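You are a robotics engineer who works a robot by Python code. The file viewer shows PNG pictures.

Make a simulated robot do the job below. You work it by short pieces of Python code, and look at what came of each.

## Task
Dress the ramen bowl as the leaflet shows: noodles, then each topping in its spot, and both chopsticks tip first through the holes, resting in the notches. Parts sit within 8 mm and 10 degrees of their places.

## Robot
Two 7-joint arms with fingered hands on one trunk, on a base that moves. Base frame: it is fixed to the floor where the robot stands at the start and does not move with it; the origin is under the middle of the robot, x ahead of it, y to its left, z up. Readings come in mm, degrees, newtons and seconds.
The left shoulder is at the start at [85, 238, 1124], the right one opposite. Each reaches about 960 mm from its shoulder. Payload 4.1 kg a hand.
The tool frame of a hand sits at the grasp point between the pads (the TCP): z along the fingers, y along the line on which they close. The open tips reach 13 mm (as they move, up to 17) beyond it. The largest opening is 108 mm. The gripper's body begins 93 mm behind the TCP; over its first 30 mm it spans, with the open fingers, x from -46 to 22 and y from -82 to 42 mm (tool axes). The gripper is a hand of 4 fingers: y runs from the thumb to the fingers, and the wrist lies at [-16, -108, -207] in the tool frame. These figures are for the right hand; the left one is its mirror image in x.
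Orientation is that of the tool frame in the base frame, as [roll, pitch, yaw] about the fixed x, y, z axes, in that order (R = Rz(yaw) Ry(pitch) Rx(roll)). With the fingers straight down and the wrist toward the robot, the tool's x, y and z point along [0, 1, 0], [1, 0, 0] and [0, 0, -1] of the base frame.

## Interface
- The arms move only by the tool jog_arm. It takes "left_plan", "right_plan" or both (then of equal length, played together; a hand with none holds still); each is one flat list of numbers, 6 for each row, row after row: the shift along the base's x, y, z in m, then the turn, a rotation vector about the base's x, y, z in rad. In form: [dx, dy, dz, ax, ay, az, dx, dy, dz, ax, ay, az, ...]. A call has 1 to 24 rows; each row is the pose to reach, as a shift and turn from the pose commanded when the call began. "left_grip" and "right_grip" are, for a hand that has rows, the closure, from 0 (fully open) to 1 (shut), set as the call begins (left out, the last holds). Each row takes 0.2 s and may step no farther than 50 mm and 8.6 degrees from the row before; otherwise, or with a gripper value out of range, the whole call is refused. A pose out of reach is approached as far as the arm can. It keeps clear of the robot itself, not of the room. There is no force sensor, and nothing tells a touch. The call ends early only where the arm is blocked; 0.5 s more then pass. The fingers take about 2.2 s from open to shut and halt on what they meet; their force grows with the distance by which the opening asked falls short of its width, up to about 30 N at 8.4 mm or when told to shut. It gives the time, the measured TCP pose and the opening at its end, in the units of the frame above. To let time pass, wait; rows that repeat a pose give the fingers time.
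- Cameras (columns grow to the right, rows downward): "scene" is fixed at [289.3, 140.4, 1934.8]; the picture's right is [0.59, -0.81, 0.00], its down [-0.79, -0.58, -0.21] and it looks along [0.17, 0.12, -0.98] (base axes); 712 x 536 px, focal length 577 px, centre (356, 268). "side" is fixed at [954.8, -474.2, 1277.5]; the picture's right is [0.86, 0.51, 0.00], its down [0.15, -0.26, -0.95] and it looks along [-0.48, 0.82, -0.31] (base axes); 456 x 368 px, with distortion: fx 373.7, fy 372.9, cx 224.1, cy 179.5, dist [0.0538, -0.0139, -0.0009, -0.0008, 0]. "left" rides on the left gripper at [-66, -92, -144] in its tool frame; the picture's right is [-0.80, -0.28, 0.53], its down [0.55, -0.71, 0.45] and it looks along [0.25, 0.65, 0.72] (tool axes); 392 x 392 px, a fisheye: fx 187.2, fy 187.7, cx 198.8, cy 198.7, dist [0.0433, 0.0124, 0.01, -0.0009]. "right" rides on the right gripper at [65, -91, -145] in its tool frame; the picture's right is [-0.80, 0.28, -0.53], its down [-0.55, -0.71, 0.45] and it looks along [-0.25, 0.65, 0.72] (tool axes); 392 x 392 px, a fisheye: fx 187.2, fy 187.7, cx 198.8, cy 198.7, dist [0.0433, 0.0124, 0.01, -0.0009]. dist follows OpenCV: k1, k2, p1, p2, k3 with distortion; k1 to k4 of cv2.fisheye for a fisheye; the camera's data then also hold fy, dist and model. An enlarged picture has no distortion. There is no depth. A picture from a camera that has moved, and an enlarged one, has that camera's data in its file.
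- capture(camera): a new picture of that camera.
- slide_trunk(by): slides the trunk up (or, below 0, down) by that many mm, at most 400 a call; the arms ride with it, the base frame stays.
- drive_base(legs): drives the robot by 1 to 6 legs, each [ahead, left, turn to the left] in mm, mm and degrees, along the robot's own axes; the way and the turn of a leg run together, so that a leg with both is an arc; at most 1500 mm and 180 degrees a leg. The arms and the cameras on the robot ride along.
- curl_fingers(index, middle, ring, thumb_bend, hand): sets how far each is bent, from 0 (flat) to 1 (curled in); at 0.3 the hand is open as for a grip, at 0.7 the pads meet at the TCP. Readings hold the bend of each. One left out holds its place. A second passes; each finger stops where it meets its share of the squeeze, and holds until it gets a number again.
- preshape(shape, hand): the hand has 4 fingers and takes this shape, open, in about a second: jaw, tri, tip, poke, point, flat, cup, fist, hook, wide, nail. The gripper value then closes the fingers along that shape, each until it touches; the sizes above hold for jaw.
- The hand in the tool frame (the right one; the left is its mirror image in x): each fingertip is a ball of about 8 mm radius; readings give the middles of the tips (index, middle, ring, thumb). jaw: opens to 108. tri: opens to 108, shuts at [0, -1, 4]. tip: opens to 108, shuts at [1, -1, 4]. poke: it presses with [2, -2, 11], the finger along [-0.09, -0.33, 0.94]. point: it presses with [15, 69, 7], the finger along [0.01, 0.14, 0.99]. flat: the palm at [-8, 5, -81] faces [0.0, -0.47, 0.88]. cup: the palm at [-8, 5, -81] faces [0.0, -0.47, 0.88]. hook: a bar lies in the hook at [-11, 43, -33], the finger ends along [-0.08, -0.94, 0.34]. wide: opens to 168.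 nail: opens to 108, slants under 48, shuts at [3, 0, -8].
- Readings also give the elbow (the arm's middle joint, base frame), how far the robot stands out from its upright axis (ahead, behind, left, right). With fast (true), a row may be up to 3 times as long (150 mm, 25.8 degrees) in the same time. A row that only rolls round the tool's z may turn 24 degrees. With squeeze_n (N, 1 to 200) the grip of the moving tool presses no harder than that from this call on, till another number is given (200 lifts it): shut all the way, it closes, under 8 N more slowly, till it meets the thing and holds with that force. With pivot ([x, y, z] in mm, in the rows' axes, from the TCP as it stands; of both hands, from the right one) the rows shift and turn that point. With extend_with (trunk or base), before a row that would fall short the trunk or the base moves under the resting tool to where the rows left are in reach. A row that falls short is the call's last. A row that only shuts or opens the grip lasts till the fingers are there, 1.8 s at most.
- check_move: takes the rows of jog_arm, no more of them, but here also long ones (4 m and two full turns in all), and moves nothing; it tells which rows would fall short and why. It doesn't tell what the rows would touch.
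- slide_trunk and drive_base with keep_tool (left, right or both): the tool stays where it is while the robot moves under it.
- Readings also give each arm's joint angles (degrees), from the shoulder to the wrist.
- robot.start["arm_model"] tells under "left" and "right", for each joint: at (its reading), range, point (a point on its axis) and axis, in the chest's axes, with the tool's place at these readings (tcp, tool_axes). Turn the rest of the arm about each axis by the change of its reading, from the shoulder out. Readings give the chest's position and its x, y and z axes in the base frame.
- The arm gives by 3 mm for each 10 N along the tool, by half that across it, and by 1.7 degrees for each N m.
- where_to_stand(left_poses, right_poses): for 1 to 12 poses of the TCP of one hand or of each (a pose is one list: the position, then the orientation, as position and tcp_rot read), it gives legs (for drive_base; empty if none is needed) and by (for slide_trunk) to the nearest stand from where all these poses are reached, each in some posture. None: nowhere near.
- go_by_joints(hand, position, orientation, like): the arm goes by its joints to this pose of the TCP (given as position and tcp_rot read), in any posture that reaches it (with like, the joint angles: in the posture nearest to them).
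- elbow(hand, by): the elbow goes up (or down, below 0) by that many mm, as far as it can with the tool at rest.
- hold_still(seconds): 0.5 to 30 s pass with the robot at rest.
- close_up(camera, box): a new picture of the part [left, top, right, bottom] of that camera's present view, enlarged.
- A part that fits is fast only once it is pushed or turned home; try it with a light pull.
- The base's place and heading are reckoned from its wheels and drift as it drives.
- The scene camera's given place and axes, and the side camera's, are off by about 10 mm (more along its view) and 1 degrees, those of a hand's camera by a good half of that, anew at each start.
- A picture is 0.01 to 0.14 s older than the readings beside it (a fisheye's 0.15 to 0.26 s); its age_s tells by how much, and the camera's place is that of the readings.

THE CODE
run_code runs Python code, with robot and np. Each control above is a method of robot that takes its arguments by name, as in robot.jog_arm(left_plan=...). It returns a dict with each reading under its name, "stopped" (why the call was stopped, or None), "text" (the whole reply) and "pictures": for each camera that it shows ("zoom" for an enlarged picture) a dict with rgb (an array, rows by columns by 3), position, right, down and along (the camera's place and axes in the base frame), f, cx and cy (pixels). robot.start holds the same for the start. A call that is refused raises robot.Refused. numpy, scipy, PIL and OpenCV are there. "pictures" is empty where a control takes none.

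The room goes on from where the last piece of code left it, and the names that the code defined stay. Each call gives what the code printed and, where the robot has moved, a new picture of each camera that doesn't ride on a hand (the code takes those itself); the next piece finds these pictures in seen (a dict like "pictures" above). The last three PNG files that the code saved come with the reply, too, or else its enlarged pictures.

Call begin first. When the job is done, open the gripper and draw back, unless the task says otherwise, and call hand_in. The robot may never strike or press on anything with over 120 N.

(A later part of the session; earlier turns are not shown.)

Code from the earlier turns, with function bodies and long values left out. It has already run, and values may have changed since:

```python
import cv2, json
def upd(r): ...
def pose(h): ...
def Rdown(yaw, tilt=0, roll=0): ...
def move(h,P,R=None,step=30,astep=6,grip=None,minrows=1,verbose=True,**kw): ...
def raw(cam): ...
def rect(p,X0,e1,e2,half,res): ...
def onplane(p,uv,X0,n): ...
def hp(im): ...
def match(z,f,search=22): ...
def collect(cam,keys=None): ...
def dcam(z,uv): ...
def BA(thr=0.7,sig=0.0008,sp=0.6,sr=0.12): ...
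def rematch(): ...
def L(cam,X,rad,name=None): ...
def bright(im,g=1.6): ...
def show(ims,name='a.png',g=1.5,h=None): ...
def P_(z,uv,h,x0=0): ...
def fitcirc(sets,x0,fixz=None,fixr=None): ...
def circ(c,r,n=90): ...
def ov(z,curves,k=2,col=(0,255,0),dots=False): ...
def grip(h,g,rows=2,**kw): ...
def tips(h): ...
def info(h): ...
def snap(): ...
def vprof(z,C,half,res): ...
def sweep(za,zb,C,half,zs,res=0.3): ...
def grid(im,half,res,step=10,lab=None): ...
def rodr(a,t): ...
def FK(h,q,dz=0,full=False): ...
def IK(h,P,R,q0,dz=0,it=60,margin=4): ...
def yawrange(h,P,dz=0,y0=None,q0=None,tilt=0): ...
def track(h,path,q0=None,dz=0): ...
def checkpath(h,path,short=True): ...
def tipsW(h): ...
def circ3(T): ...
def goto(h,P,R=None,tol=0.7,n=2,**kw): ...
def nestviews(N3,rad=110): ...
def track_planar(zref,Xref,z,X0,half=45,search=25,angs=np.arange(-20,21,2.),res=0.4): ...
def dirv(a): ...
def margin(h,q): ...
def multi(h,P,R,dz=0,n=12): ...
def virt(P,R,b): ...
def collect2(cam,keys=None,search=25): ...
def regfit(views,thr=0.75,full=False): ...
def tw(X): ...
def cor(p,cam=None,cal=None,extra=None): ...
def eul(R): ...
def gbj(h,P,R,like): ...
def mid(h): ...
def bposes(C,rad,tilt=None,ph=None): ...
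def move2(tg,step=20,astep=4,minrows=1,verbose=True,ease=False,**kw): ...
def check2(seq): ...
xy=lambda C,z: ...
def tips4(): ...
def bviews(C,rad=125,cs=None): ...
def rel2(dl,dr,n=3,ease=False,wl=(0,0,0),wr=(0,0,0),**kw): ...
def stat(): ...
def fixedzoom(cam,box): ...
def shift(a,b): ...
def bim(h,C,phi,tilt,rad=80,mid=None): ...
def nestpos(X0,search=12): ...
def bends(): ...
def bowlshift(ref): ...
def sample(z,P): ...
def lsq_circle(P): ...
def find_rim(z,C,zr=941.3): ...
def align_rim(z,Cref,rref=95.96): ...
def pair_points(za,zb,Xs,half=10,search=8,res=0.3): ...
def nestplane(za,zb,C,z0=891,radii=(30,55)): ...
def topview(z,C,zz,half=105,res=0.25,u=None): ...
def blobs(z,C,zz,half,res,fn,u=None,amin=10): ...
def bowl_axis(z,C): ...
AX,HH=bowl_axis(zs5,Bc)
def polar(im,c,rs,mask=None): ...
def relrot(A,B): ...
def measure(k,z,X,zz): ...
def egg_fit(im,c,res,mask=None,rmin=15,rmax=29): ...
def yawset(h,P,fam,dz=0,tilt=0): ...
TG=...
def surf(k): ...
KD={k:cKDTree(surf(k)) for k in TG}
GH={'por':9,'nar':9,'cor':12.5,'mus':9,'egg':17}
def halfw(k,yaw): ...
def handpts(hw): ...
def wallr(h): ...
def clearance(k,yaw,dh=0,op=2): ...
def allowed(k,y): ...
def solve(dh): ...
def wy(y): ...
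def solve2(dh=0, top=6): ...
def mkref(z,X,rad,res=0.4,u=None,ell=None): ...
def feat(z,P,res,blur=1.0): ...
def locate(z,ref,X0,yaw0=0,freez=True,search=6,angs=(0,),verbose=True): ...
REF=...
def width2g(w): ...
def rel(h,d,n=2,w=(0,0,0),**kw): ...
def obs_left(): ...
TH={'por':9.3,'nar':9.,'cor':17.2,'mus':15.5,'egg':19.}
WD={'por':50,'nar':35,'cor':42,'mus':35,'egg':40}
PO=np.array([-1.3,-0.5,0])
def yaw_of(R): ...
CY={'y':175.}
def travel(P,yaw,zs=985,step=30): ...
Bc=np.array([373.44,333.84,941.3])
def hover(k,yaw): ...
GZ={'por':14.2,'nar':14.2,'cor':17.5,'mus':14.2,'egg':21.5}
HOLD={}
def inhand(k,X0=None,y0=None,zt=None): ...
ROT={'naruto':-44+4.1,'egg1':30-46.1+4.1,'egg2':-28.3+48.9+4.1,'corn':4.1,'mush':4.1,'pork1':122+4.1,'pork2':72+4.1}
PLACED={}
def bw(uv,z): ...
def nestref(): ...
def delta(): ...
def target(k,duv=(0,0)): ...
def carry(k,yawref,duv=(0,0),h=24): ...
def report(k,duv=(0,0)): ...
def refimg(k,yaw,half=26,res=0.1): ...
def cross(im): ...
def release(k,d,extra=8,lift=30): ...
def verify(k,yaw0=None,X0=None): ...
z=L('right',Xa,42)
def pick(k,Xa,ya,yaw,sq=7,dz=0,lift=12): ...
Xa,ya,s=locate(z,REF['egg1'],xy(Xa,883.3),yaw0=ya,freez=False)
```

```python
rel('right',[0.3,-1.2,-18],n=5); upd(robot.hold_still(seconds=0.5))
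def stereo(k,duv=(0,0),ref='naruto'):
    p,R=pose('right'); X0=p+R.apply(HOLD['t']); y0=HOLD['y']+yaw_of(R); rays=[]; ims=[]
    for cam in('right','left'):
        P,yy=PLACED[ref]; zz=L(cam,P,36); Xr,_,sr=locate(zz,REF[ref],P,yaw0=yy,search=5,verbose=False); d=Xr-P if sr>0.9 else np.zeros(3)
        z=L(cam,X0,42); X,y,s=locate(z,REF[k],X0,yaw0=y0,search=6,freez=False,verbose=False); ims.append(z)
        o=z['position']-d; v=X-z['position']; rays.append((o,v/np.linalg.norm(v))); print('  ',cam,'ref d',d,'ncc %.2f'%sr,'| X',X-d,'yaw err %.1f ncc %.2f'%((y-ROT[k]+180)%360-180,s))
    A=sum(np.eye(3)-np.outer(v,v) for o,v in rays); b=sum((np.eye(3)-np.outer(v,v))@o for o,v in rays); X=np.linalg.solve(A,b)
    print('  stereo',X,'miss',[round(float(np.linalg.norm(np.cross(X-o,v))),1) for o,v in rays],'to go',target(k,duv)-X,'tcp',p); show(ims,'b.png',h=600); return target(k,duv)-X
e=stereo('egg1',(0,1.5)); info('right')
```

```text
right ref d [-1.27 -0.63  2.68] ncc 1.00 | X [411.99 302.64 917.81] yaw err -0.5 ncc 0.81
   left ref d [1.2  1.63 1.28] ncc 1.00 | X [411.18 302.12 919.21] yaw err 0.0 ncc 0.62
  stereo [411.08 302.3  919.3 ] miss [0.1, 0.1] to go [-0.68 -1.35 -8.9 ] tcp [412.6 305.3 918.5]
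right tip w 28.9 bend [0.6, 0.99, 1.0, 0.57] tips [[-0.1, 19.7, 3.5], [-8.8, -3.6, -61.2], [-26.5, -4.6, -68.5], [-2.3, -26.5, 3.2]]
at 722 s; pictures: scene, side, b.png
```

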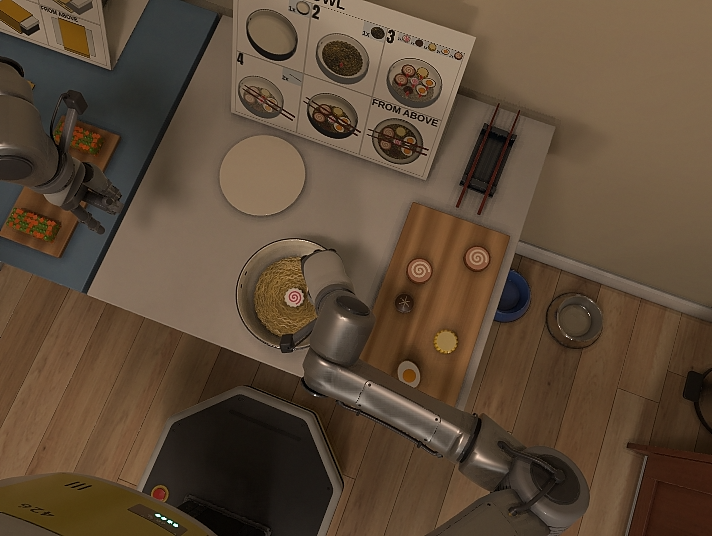

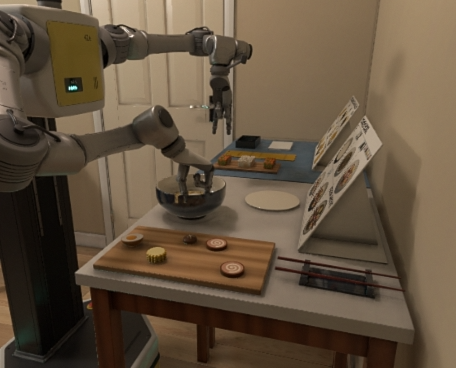

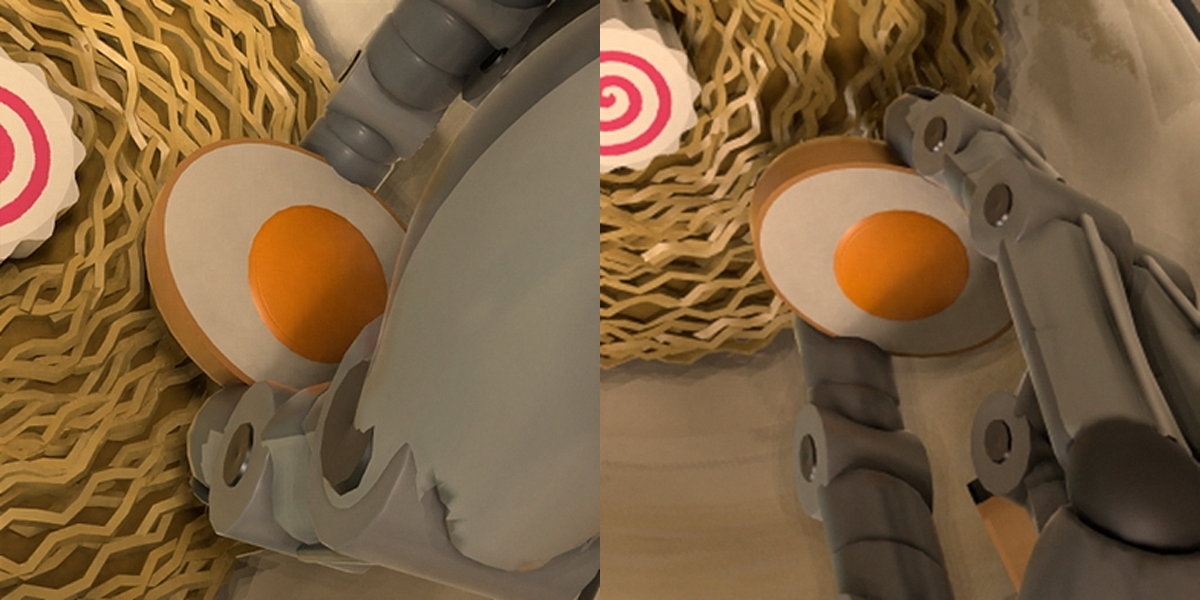

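```python
def release(k,d,extra=8,lift=30,cen=None):
    p,R=pose('right'); n=max(1,int(np.ceil(np.linalg.norm(d)/3)))
    rel('right',d,n=n); upd(robot.hold_still(seconds=0.5)); info('right')
    z0=L('right',pose('right')[0],50); l0=L('left',target(k),50)
    c=R.apply([0,HOLD['t'][1]+0.5 if cen is None else cen,0]); c[2]=0
    r=rel('right',c,n=2,right_grip=float(width2g(WD[k[:3]]+extra))); upd(robot.hold_still(seconds=0.9)); info('right')
    z1=L('right',pose('right')[0],50); l1=L('left',target(k),50)
    show([z0,z1],'a.png',h=520); show([l0,l1],'b.png',h=520)
    if lift:
        rel('right',[0,0,lift],n=int(lift/5)); upd(robot.hold_still(seconds=0.5))
        z2=L('right',target(k),50); l2=L('left',target(k),50); show([z0,z1,z2],'a.png',h=520); show([l0,l1,l2],'b.png',h=520)
release('egg1',[-0.7,-1.3,-8.7],extra=8,lift=0,cen=-3.5)
```

```text
right tip w 30.3 bend [0.61, 0.99, 1.0, 0.56] tips [[0.8, 20.3, 4.4], [-8.8, -3.6, -61.2], [-26.5, -4.6, -68.5], [-2.3, -26.5, 3.2]]
right tip w 47.4 bend [0.52, 0.93, 0.95, 0.52] tips [[-0.6, 31.6, 5.0], [-9.5, -4.5, -51.1], [-27.5, -7.3, -59.2], [-2.7, -32.8, 3.4]]
at 726 s; pictures: scene, side, a.png, b.png
```

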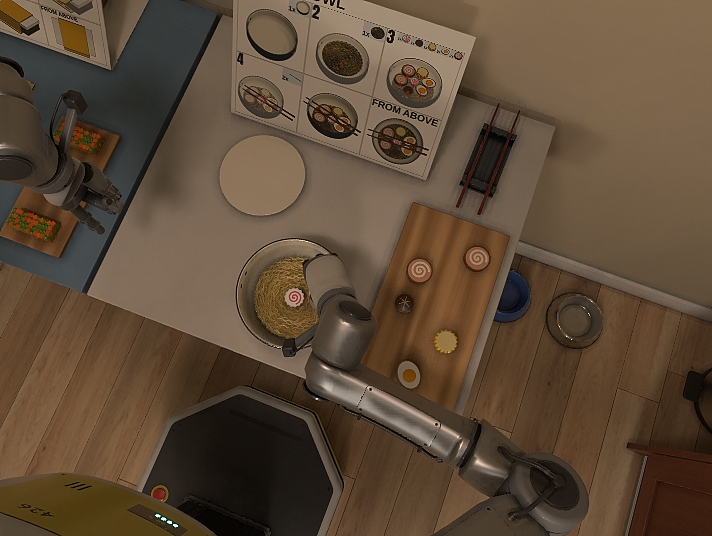

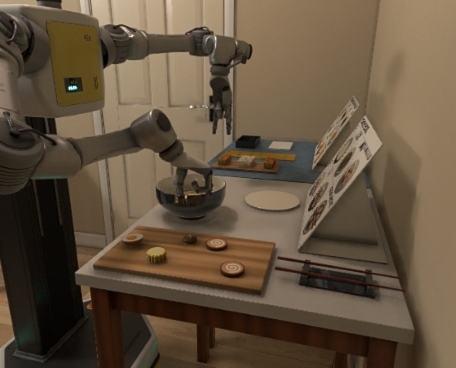

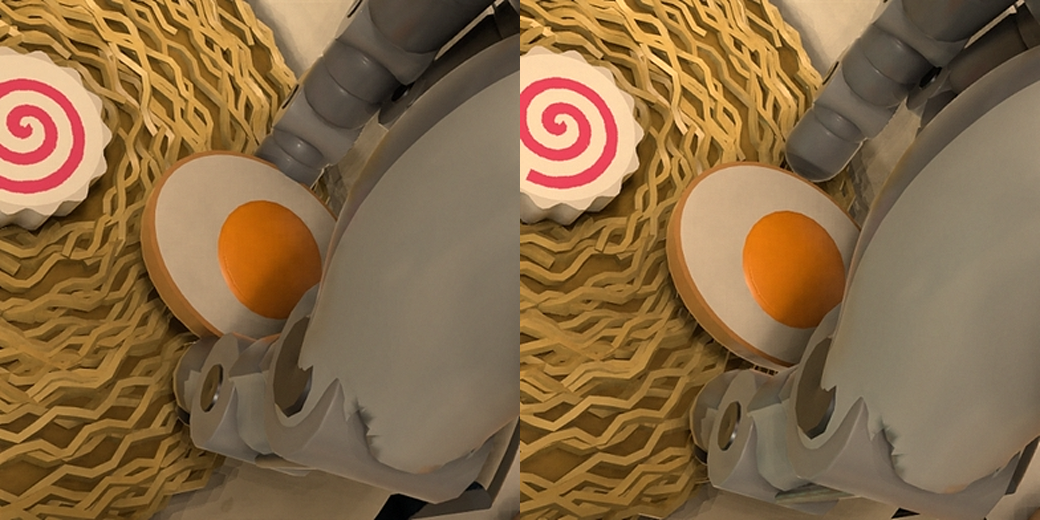

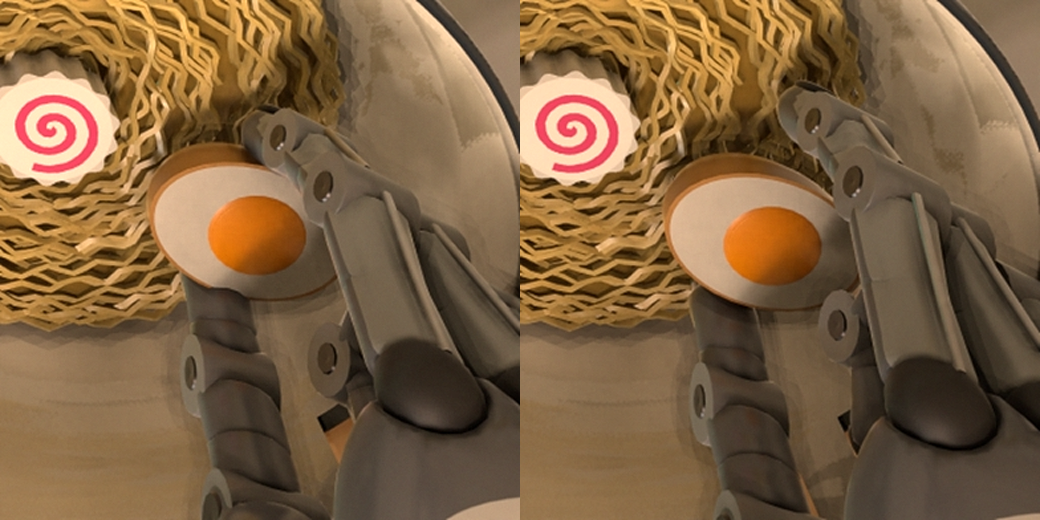

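```python
p,R=pose('right'); c=R.apply([0,-1.2,0]); rel('right',c,n=1); rel('right',[0,0,30],n=7)
z,Xa,ya,s=hover('corn',125)
X,y,s2,zz=verify('egg1')
if s2>0.85: PLACED['egg1']=(X,y)
verify('naruto')
zb=L('scene',xy(Bc,915),110)
show([z,zb],'a.png',h=700)
```

```text
right at [467.5  65.6 912.6] err [-0.43  1.02  0.06] rot err [0.16 0.11 0.1 ] w 54.6 J [51.3, 73.9, -69.0, 105.5, 118.7, -61.7, -83.5]
  locate right [469.51  65.35 882.8 ] d [0.23 0.43 2.26] yaw 3.0 ncc 0.70
right tip w 54.6 bend [0.49, 0.93, 0.95, 0.49] tips [[-0.2, 35.1, 5.2], [-9.5, -4.5, -51.1], [-27.3, -7.0, -59.5], [-3.8, -35.8, 2.4]]
  locate scene [408.88 296.91 910.4 ] d [-0.1  -3.55  0.  ] yaw -10.7 ncc 0.97
   egg1 err u 3.3 v -1.3 turn err 1.3
  locate scene [372.51 333.2  900.4 ] d [-0.93 -0.64  0.  ] yaw -39.4 ncc 1.00
   naruto err u 0.3 v -1.1 turn err 0.5
at 737 s; pictures: scene, side, a.png
```

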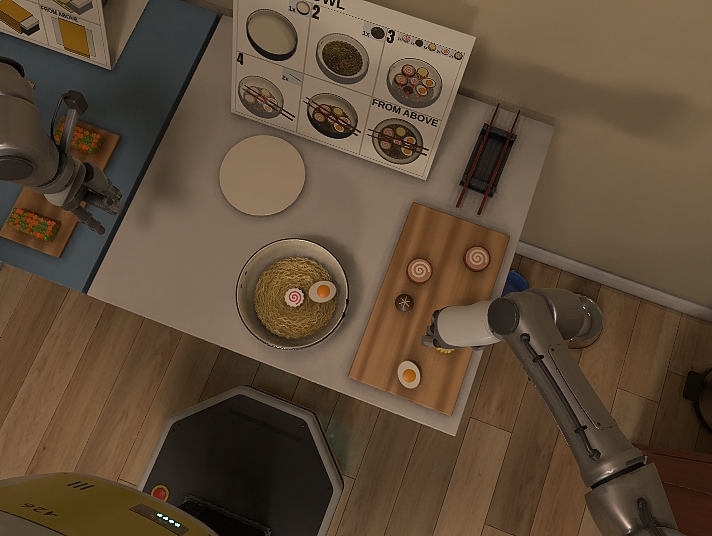

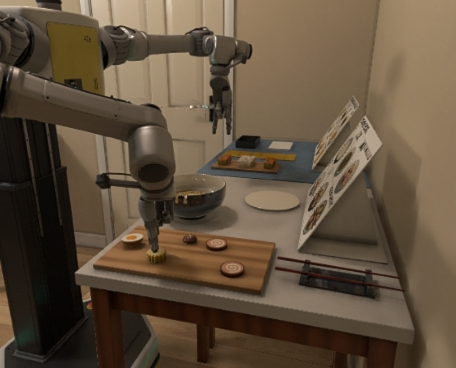

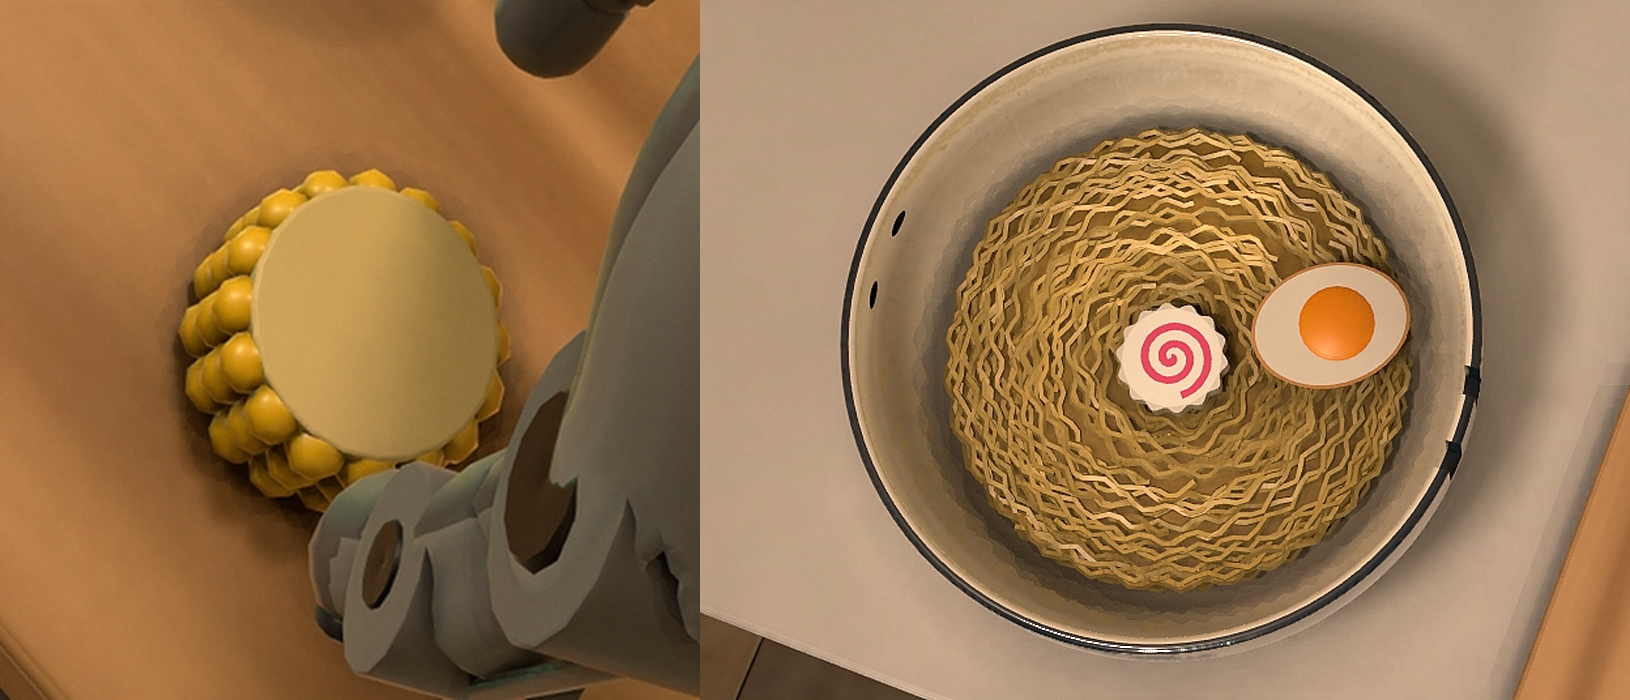

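```python
print(GH, TG, {k:KD[k].data.shape for k in KD})
GH['egg']=17.0
for k in ['eggB','mush','corn']:
    print(k)
    for yb in range(-180,180,10):
        c=clearance(k,yb); 
        if c['wall']>0: print('  ',yb,'world',round(yb+AX),{a:round(float(b),1) for a,b in c.items() if b<9})
```

```text
{'por': 9, 'nar': 9, 'cor': 12.5, 'mus': 9, 'egg': 17} {'naruto': (0, 0), 'corn': (1.8, 48.7), 'porkA': (-41.2, 25.8), 'porkB': (-40.4, -27.8), 'mush': (3.5, -49.3), 'eggA': (43.2, 22.6), 'eggB': (43.2, -23.3)} {'naruto': (1008, 3), 'corn': (1584, 3), 'porkA': (1008, 3), 'porkB': (1008, 3), 'mush': (1080, 3), 'eggA': (1656, 3), 'eggB': (1656, 3)}
eggB
   -160 world -231 {'wall': 1.4, 'mush': -1.5}
   -150 world -221 {'wall': 5.0, 'mush': -2.3}
   -140 world -211 {'mush': -1.8, 'eggA': 5.8}
   -130 world -201 {'mush': 0.1, 'eggA': 0.5}
   -120 world -191 {'mush': 3.1, 'eggA': -4.2}
   -110 world -181 {'mush': 7.0, 'eggA': -7.4}
   -100 world -171 {'eggA': -5.9}
   -90 world -161 {'wall': 6.5, 'eggA': -5.5}
   -80 world -151 {'wall': 2.7, 'eggA': -5.4}
   10 world -61 {'wall': 0.1, 'naruto': 8.3, 'mush': 0.2}
   20 world -51 {'wall': 0.3, 'mush': -1.9}
   30 world -41 {'wall': 0.6, 'mush': -2.4}
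   40 world -31 {'wall': 1.4, 'mush': -1.6, 'eggA': 6.6}
   50 world -21 {'wall': 2.8, 'mush': 0.5, 'eggA': 1.2}
   60 world -11 {'wall': 4.8, 'mush': 3.8, 'eggA': -3.8}
   70 world -1 {'wall': 7.4, 'mush': 7.8, 'eggA': -7.5}
   80 world 9 {'eggA': -6.3}
   90 world 19 {'wall': 5.9, 'eggA': -6.3}
   100 world 29 {'wall': 2.1, 'eggA': -6.3}
mush
   -180 world -251 {'porkB': -5.7, 'eggB': -2.5}
   -170 world -241 {'porkB': -1.7, 'eggB': -7.3}
   -160 world -231 {'porkB': 2.8, 'eggB': -7.8}
   -150 world -221 {'wall': 6.0, 'porkB': 7.6, 'eggB': -7.4}
   -140 world -211 {'wall': 2.4, 'eggB': -7.1}
   -10 world -81 {'wall': 0.5, 'porkB': -7.0, 'eggB': 3.9}
   0 world -71 {'wall': 2.6, 'porkB': -5.1, 'eggB': -1.5}
   10 world -61 {'wall': 5.3, 'porkB': -0.8, 'eggB': -5.9}
   20 world -51 {'wall': 8.4, 'porkB': 3.8, 'eggB': -7.2}
   30 world -41 {'wall': 7.0, 'porkB': 8.6, 'eggB': -6.9}
   40 world -31 {'wall': 3.2, 'eggB': -6.4}
   140 world 69 {'wall': 0.9, 'porkB': -7.3}
   150 world 79 {'wall': 4.4, 'porkB': -6.9}
   160 world 89 {'wall': 8.1, 'porkB': -7.1, 'eggB': 8.5}
   170 world 99 {'porkB': -6.8, 'eggB': 2.9}
corn
   -180 world -251 {'wall': 4.9, 'porkA': -4.3, 'eggA': -0.3}
   -170 world -241 {'wall': 8.0, 'porkA': -4.4, 'eggA': 5.3}
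   -160 world -231 {'wall': 7.5, 'porkA': -4.2}
   -150 world -221 {'wall': 3.4, 'porkA': -3.8}
   -40 world -111 {'wall': 1.8, 'eggA': -6.0}
   -30 world -101 {'wall': 5.6, 'porkA': 8.1, 'eggA': -6.4}
   -20 world -91 {'porkA': 2.9, 'eggA': -7.0}
   -10 world -81 {'porkA': -1.9, 'eggA': -6.1}
   0 world -71 {'porkA': -4.5, 'eggA': -1.4}
   10 world -61 {'porkA': -4.3, 'eggA': 4.2}
   20 world -51 {'wall': 7.6, 'porkA': -4.0}
   30 world -41 {'wall': 3.9, 'porkA': -3.9}
   40 world -31 {'wall': 1.0, 'porkA': -4.5}
   160 world 89 {'wall': 0.7, 'porkA': 3.9, 'eggA': -6.9}
   170 world 99 {'wall': 2.5, 'porkA': -1.1, 'eggA': -5.4}
at 737 s; pictures: none, as the robot has not moved
```

```python
GZ['cor']=15.5
REF['nest']=nestref()
pick('corn',xy(Xa,882.3),0,125,sq=6)
```

```text
right at [467.   64.6 899.6] err [-1.16 -0.41 -0.7 ] rot err [ 0.34 -0.13 -0.5 ] w 54.6 J [51.3, 73.6, -70.7, 104.8, 118.7, -59.9, -84.5]
right at [468.3  64.1 882.2] err [ 0.14 -0.91  1.6 ] rot err [0.16 0.12 0.4 ] w 54.6 J [50.3, 71.7, -71.0, 102.6, 117.9, -60.1, -86.0]
  locate right [467.78  63.44 882.3 ] d [-1.73 -1.91  0.  ] yaw 4.6 ncc 0.38
right tip w 38.7 bend [0.57, 1.0, 1.0, 0.55] tips [[-0.2, 25.7, 4.2], [-9.0, -3.7, -63.3], [-26.5, -5.0, -70.9], [-2.3, -29.3, 3.3]]
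right tip w 38.3 bend [0.57, 1.0, 1.0, 0.54] tips [[-0.2, 25.7, 4.2], [-9.0, -3.7, -63.3], [-26.5, -5.0, -70.9], [-2.3, -29.3, 3.3]]
  in hand t [ 1.1  -2.79 -1.71] y -134.0 ncc 0.31
at 745 s; pictures: scene, side, a.png, b.png
```

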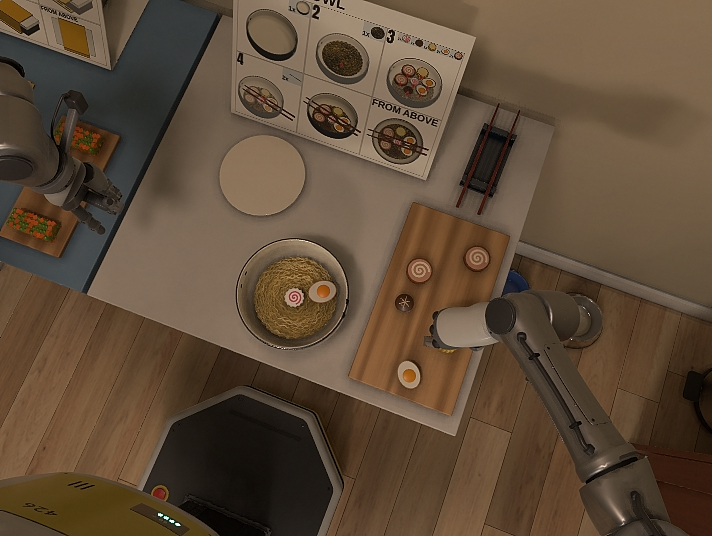

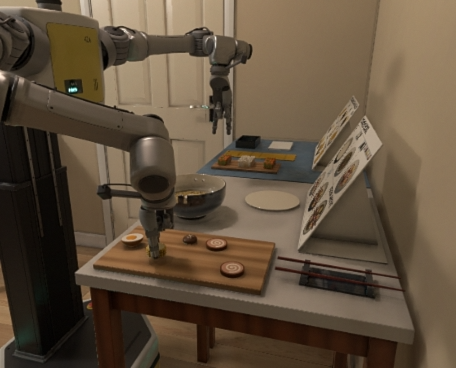

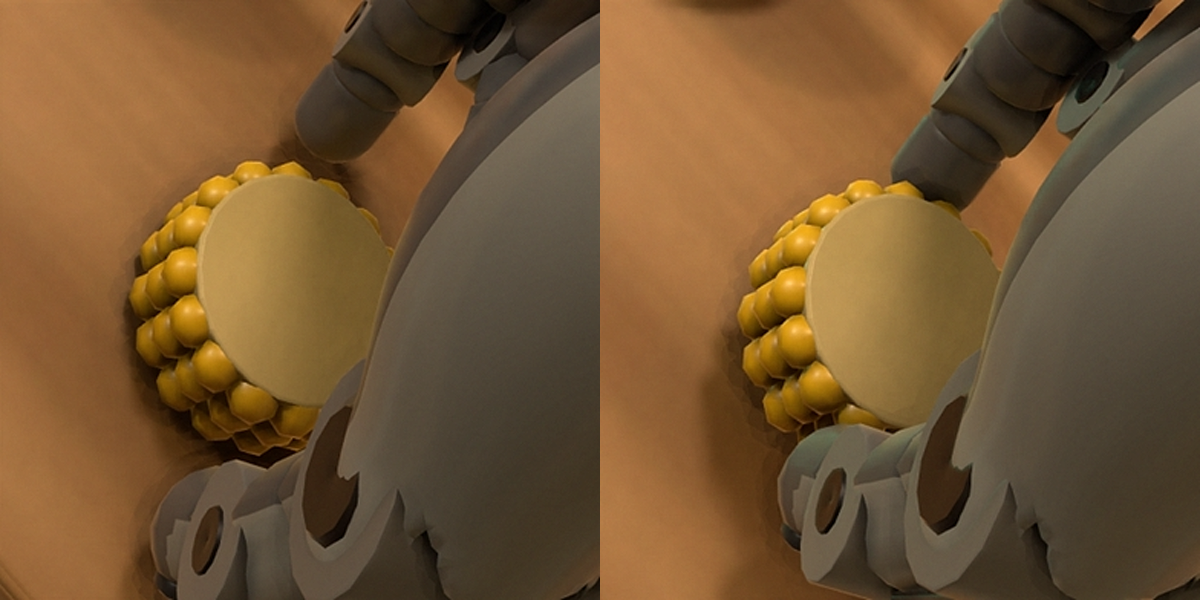

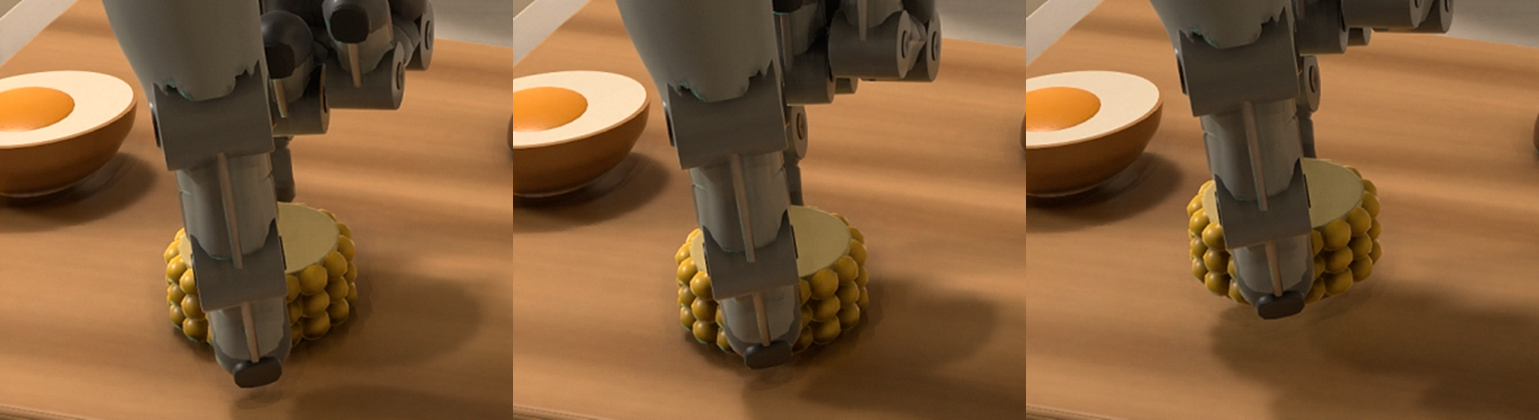

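```python
HOLD['t']=np.array([-0.5,-2,-0.5]); HOLD['y']=-125.0
k='corn'; yaw=129; R=Rdown(yaw); P=target(k,(-1,0))-R.apply(HOLD['t'])
travel(P,yaw,step=25); goto('right',P+[0,0,22],R,step=12,n=1); upd(robot.hold_still(seconds=0.5)); info('right')
def camd(cam,ref='naruto'):
    P,yy=PLACED[ref]; zz=L(cam,P,36); Xr,_,sr=locate(zz,REF[ref],P,yaw0=yy,search=5,verbose=False); print('  ',cam,'ref d',Xr-P,'ncc %.2f'%sr); return Xr-P if sr>0.9 else np.zeros(3)
def rectpair(X,rads,half=32):
    ims=[]
    for cam in('right','left'):
        d=camd(cam); z=L(cam,X+d,half*1.5); im=np.ascontiguousarray(rect(z,X+d,[0,-1,0],[1,0,0],half,0.1)); n=im.shape[0]//2
        for r_ in rads: cv2.circle(im,(n,n),int(r_*10),(0,255,0),1)
        cv2.drawMarker(im,(n,n),(0,255,0),cv2.MARKER_CROSS,20); ims.append(im)
    show(ims,'a.png')
p,R=pose('right'); d=camd('right'); X=p+R.apply(HOLD['t'])-d; print(X,'to go',target(k,(-1,0))-X); rectpair(X,[17.5])
```

```text
right at [416.3 349.  930. ] err [-1.75 -1.32 -0.1 ] rot err [ 0.09  0.2  -0.1 ] w 37.1 J [64.3, 44.5, -75.5, 107.4, 100.8, -54.6, -49.9]
right tip w 38.2 bend [0.57, 1.0, 1.0, 0.55] tips [[-0.2, 25.7, 4.2], [-9.0, -3.7, -63.3], [-26.5, -5.0, -70.9], [-2.3, -29.3, 3.3]]
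   right ref d [ 2.14 -0.5   1.96] ncc 1.00
[417.3  347.96 928.33] to go [  2.4    1.13 -19.73]
   right ref d [ 2.13 -0.48  1.92] ncc 1.00
   left ref d [1.17 1.48 1.29] ncc 0.85
at 754 s; pictures: scene, side, a.png
```

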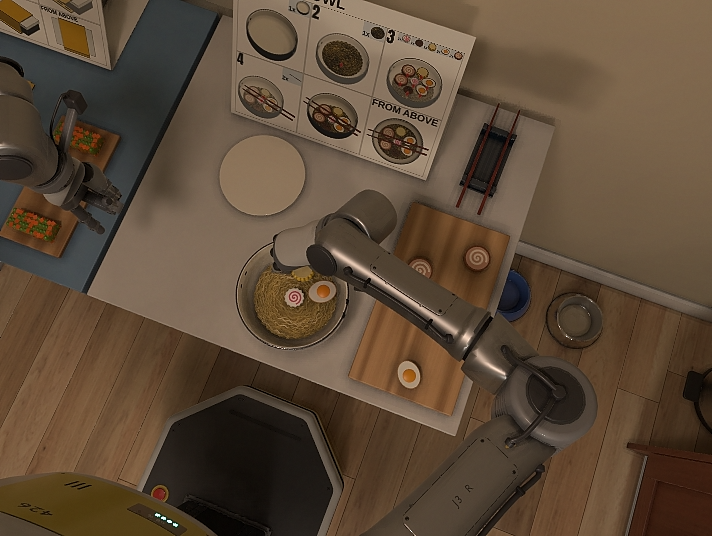

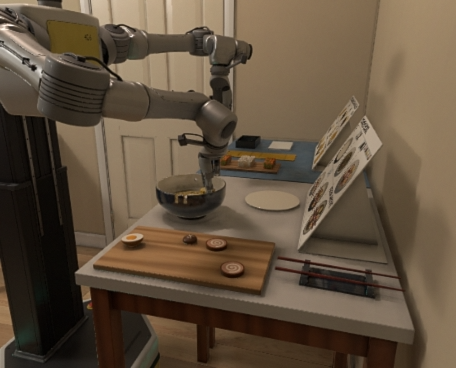

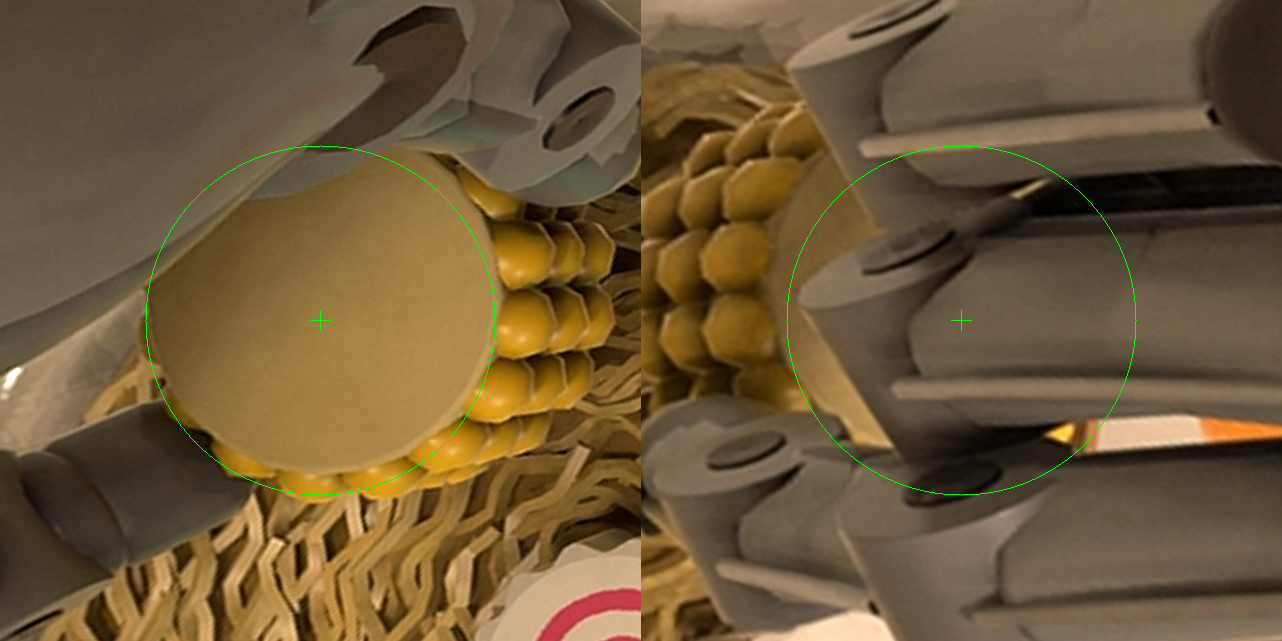

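```python
def release(k,d,extra=8,lift=30,cen=0):
    p,R=pose('right'); n=max(1,int(np.ceil(np.linalg.norm(d)/3)))
    rel('right',d,n=n); upd(robot.hold_still(seconds=0.5)); info('right'); print(pose('right')[0])
    z0=L('right',pose('right')[0],50); l0=L('left',target(k),50)
    grip('right',width2g(WD[k[:3]]+extra),rows=3); upd(robot.hold_still(seconds=0.5))
    if cen: c=R.apply([0,cen,0]); c[2]=0; rel('right',c,n=1); upd(robot.hold_still(seconds=0.5))
    info('right'); z1=L('right',pose('right')[0],50); l1=L('left',target(k),50)
    show([z0,z1],'a.png',h=520); show([l0,l1],'b.png',h=520)
    if lift:
        rel('right',[0,0,lift],n=int(lift/5)); upd(robot.hold_still(seconds=0.5))
        z2=L('right',target(k),50); l2=L('left',target(k),50); show([z0,z1,z2],'a.png',h=520); show([l0,l1,l2],'b.png',h=520)
release('corn',[0,1.2,-19.3],extra=7,lift=30,cen=-1.3)
```

```text
right tip w 37.9 bend [0.57, 1.0, 1.0, 0.55] tips [[-0.2, 25.7, 4.2], [-9.0, -3.7, -63.3], [-26.5, -5.0, -70.9], [-2.3, -29.3, 3.3]]
[418.  350.1 911.1]
right tip w 50.0 bend [0.51, 0.93, 0.95, 0.51] tips [[-0.2, 31.5, 4.1], [-8.9, -4.3, -51.3], [-26.5, -7.7, -59.7], [-3.1, -33.9, 3.1]]
at 761 s; pictures: scene, side, a.png, b.png
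```

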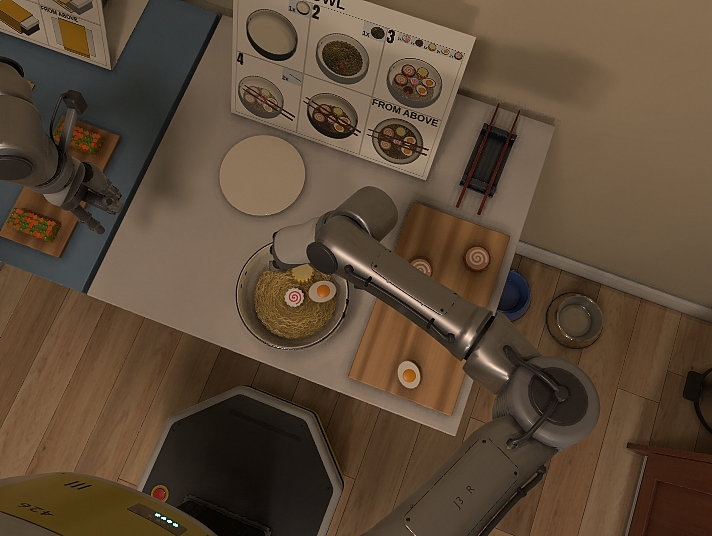

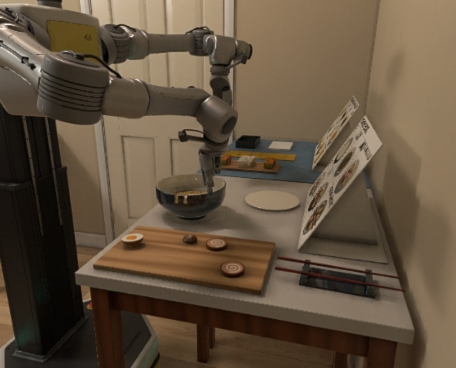

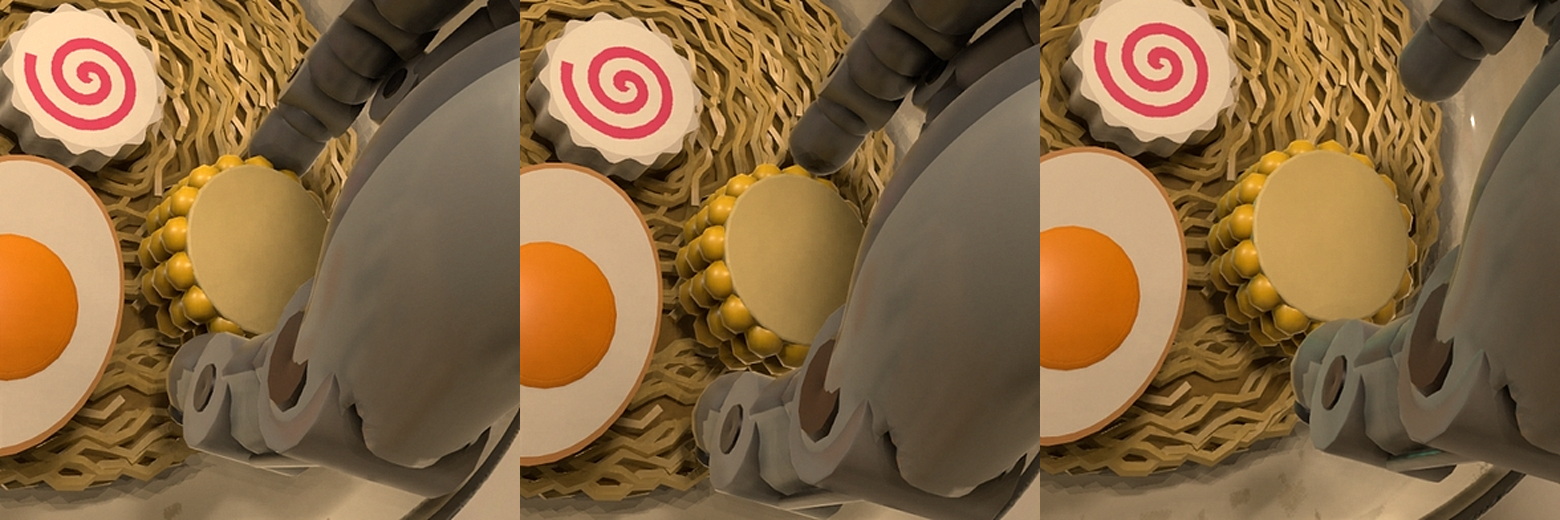

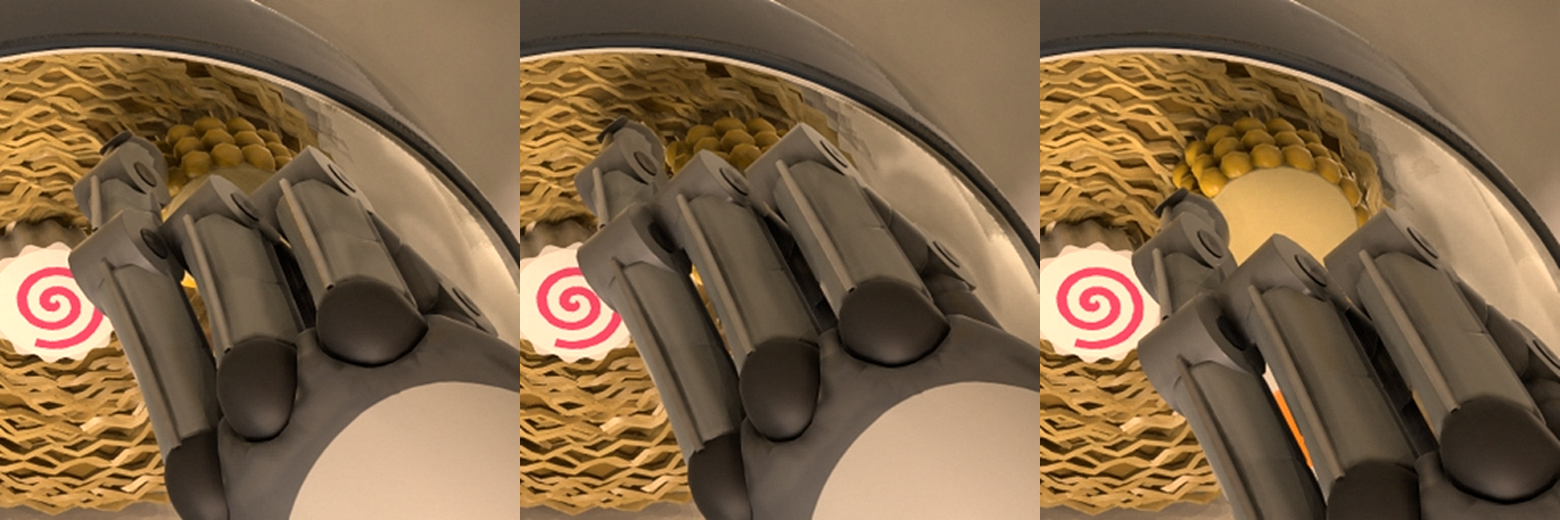

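```python
z,Xa,ya,s=hover('pork2',108)
X,y,s2,zz=verify('corn')
if s2>0.8: PLACED['corn']=(X,y)
verify('egg1'); verify('naruto')
zb=L('scene',xy(Bc,915),110)
show([z,zb],'a.png',h=700)
for k in ['porkA','porkB']:
    print(k)
    for yb in range(-180,180,5):
        c=clearance(k,yb); pres=['wall','naruto','corn','eggA']+(['porkA'] if k=='porkB' else [])
        m=min(c[a] for a in pres if a in c)
        if m>2: print('  ',yb,'world',round(yb+AX),{a:round(float(b),1) for a,b in c.items() if b<10 and a in pres})
```

```text
right at [634.1 101.3 910.2] err [ 0.85 -1.45 -0.9 ] rot err [ 0.06 -0.19  0.  ] w 63.0 J [58.0, 55.1, -63.4, 67.9, 118.2, -69.1, -81.9]
  locate right [635.72 102.8  872.84] d [ 1.08  0.12 -0.27] yaw 0.1 ncc 1.00
right tip w 63.0 bend [0.46, 0.93, 0.95, 0.48] tips [[0.2, 40.5, 4.1], [-8.9, -4.3, -51.3], [-26.5, -7.7, -59.7], [-4.4, -40.2, 3.3]]
  locate scene [420.28 349.2  908.6 ] d [0.25 1.06 0.  ] yaw 2.3 ncc 0.97
   corn err u -0.9 v 0.6 turn err -1.8
  locate scene [409.04 297.06 910.4 ] d [ 0.06 -3.4   0.  ] yaw -10.6 ncc 0.97
   egg1 err u 3.2 v -1.1 turn err 1.4
  locate scene [372.57 333.25 900.4 ] d [-0.87 -0.59  0.  ] yaw -39.3 ncc 1.00
   naruto err u 0.3 v -1.0 turn err 0.6
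porkA
   -110 world -181 {'wall': 8.0, 'corn': 4.1}
   -105 world -176 {'wall': 7.8, 'corn': 7.3}
   -100 world -171 {'wall': 5.4}
   -95 world -166 {'wall': 3.2}
   70 world -1 {'corn': 3.1}
   75 world 4 {'wall': 7.8, 'corn': 6.2}
   80 world 9 {'wall': 5.6, 'corn': 9.4}
   85 world 14 {'wall': 3.5}
porkB
   -50 world -121 {'wall': 5.5, 'porkA': 2.5}
   -45 world -116 {'wall': 7.1, 'porkA': 5.5}
   -40 world -111 {'wall': 8.2, 'porkA': 8.5}
   -35 world -106 {'wall': 5.8}
   -30 world -101 {'wall': 3.5}
   135 world 64 {'porkA': 4.5}
   140 world 69 {'wall': 8.2, 'porkA': 7.5}
   145 world 74 {'wall': 5.9}
   150 world 79 {'wall': 3.8}
at 769 s; pictures: scene, side, a.png
```

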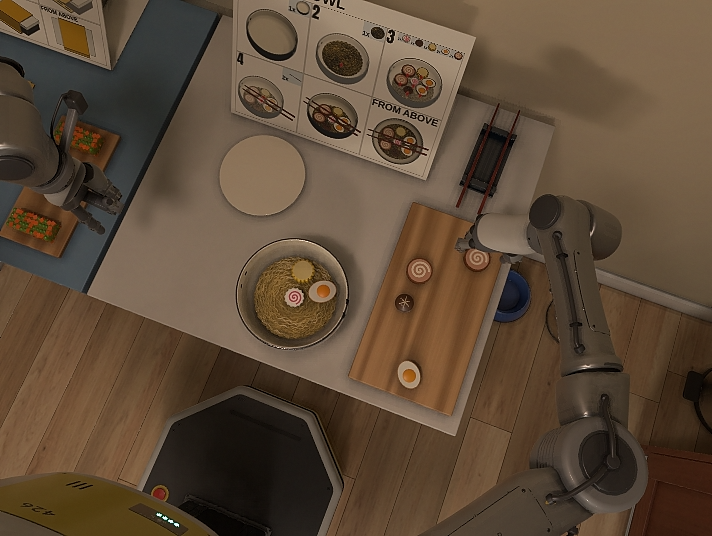

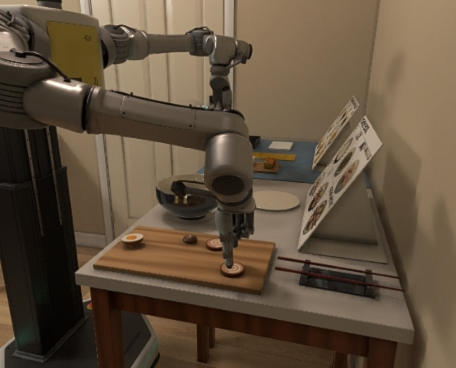

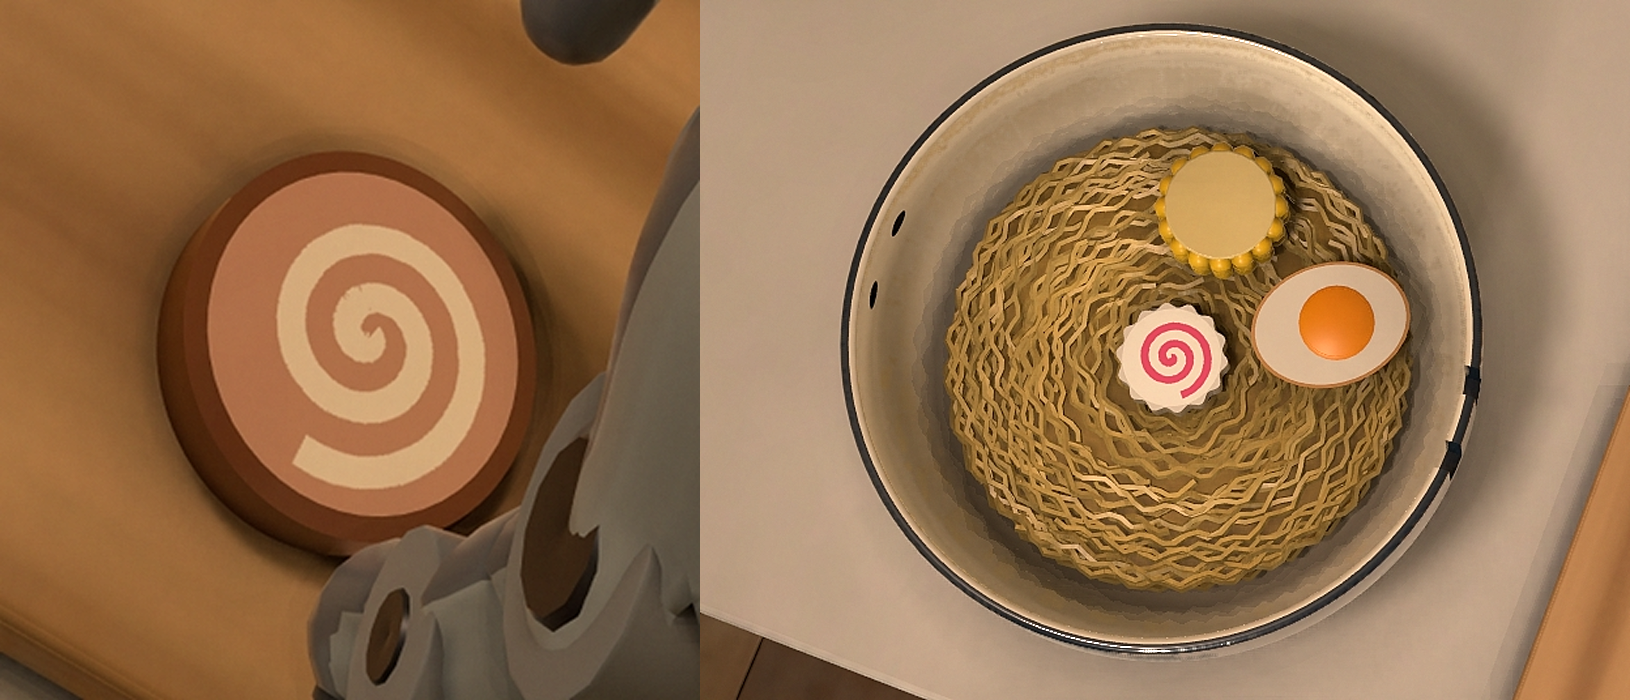

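```python
GZ['por']=13.0
def pick2(k,Xa,ya,yaw,sq=7,lift=12):
    R=Rdown(yaw); g=GZ[k[:3]]-TH[k[:3]]; P=Xa-R.apply(PO); P[2]=Xa[2]+g; CY['y']=yaw
    goto('right',P+[0,0,14],R,step=10,n=1); upd(robot.hold_still(seconds=0.5))
    z0=L('right',Xa,42); X0,y0,s0=locate(z0,REF[k],Xa,yaw0=ya,search=3); p,Rn=pose('right')
    d=X0-R.apply(PO)+[0,0,g]-p; print('  down',d)
    if s0<0.8 or np.abs(d-[0,0,-14]).max()>4: print('CHECK'); show([z0]); return False
    rel('right',d,n=4); upd(robot.hold_still(seconds=0.5)); info('right')
    z0=L('right',Xa,42); X0,y0,s0=locate(z0,REF[k],X0,yaw0=ya,search=3); p,Rn=pose('right'); print('  t',Rn.inv().apply(X0-p))
    s0=L('side',Xa+[0,0,8],45)
    grip('right',1.0,rows=3,squeeze_n=sq); upd(robot.hold_still(seconds=1)); info('right')
    s1=L('side',Xa+[0,0,8],45)
    rel('right',[0,0,lift],n=3); upd(robot.hold_still(seconds=1)); info('right')
    HOLD['t']=np.array([0,0,g]); z1=inhand(k,X0+[0,0,lift],y0); s2=L('side',Xa+[0,0,8],45)
    show([z0,z1],'a.png',h=600); show([s0,s1,s2],'b.png',h=420); return True
REF['nest']=nestref()
pick2('pork2',Xa,ya,108,sq=7)
```

```text
right at [633.3 101.2 891.9] err [-1.03 -1.67  1.36] rot err [-0.1  -0.03 -0.4 ] w 63.0 J [57.2, 53.4, -64.4, 65.4, 118.4, -68.0, -83.4]
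  locate right [636.23 102.2  872.46] d [ 0.51 -0.6  -0.38] yaw 0.3 ncc 0.98
  down [  1.64   1.07 -15.64]
right tip w 65.6 bend [0.46, 0.93, 0.95, 0.45] tips [[0.3, 38.4, 3.9], [-8.9, -4.3, -51.3], [-26.5, -7.7, -59.7], [-4.4, -40.2, 3.3]]
  locate right [637.48 101.21 872.68] d [ 1.25 -0.99  0.22] yaw 0.4 ncc 0.91
  t [-0.59 -1.77  4.11]
right tip w 58.5 bend [0.5, 0.93, 0.95, 0.45] tips [[0.6, 33.9, 4.9], [-8.9, -4.3, -51.3], [-26.5, -7.7, -59.7], [-4.4, -40.2, 3.3]]
right tip w 14.2 bend [0.71, 0.93, 0.95, 0.55] tips [[1.2, -0.3, 3.0], [-9.8, -3.6, -51.1], [-27.0, -8.3, -59.3], [-2.3, -33.5, 3.1]]
  in hand t [ 0.99 -0.72  3.7 ] y -112.9 ncc -0.25
at 778 s; pictures: scene, side, a.png, b.png
```

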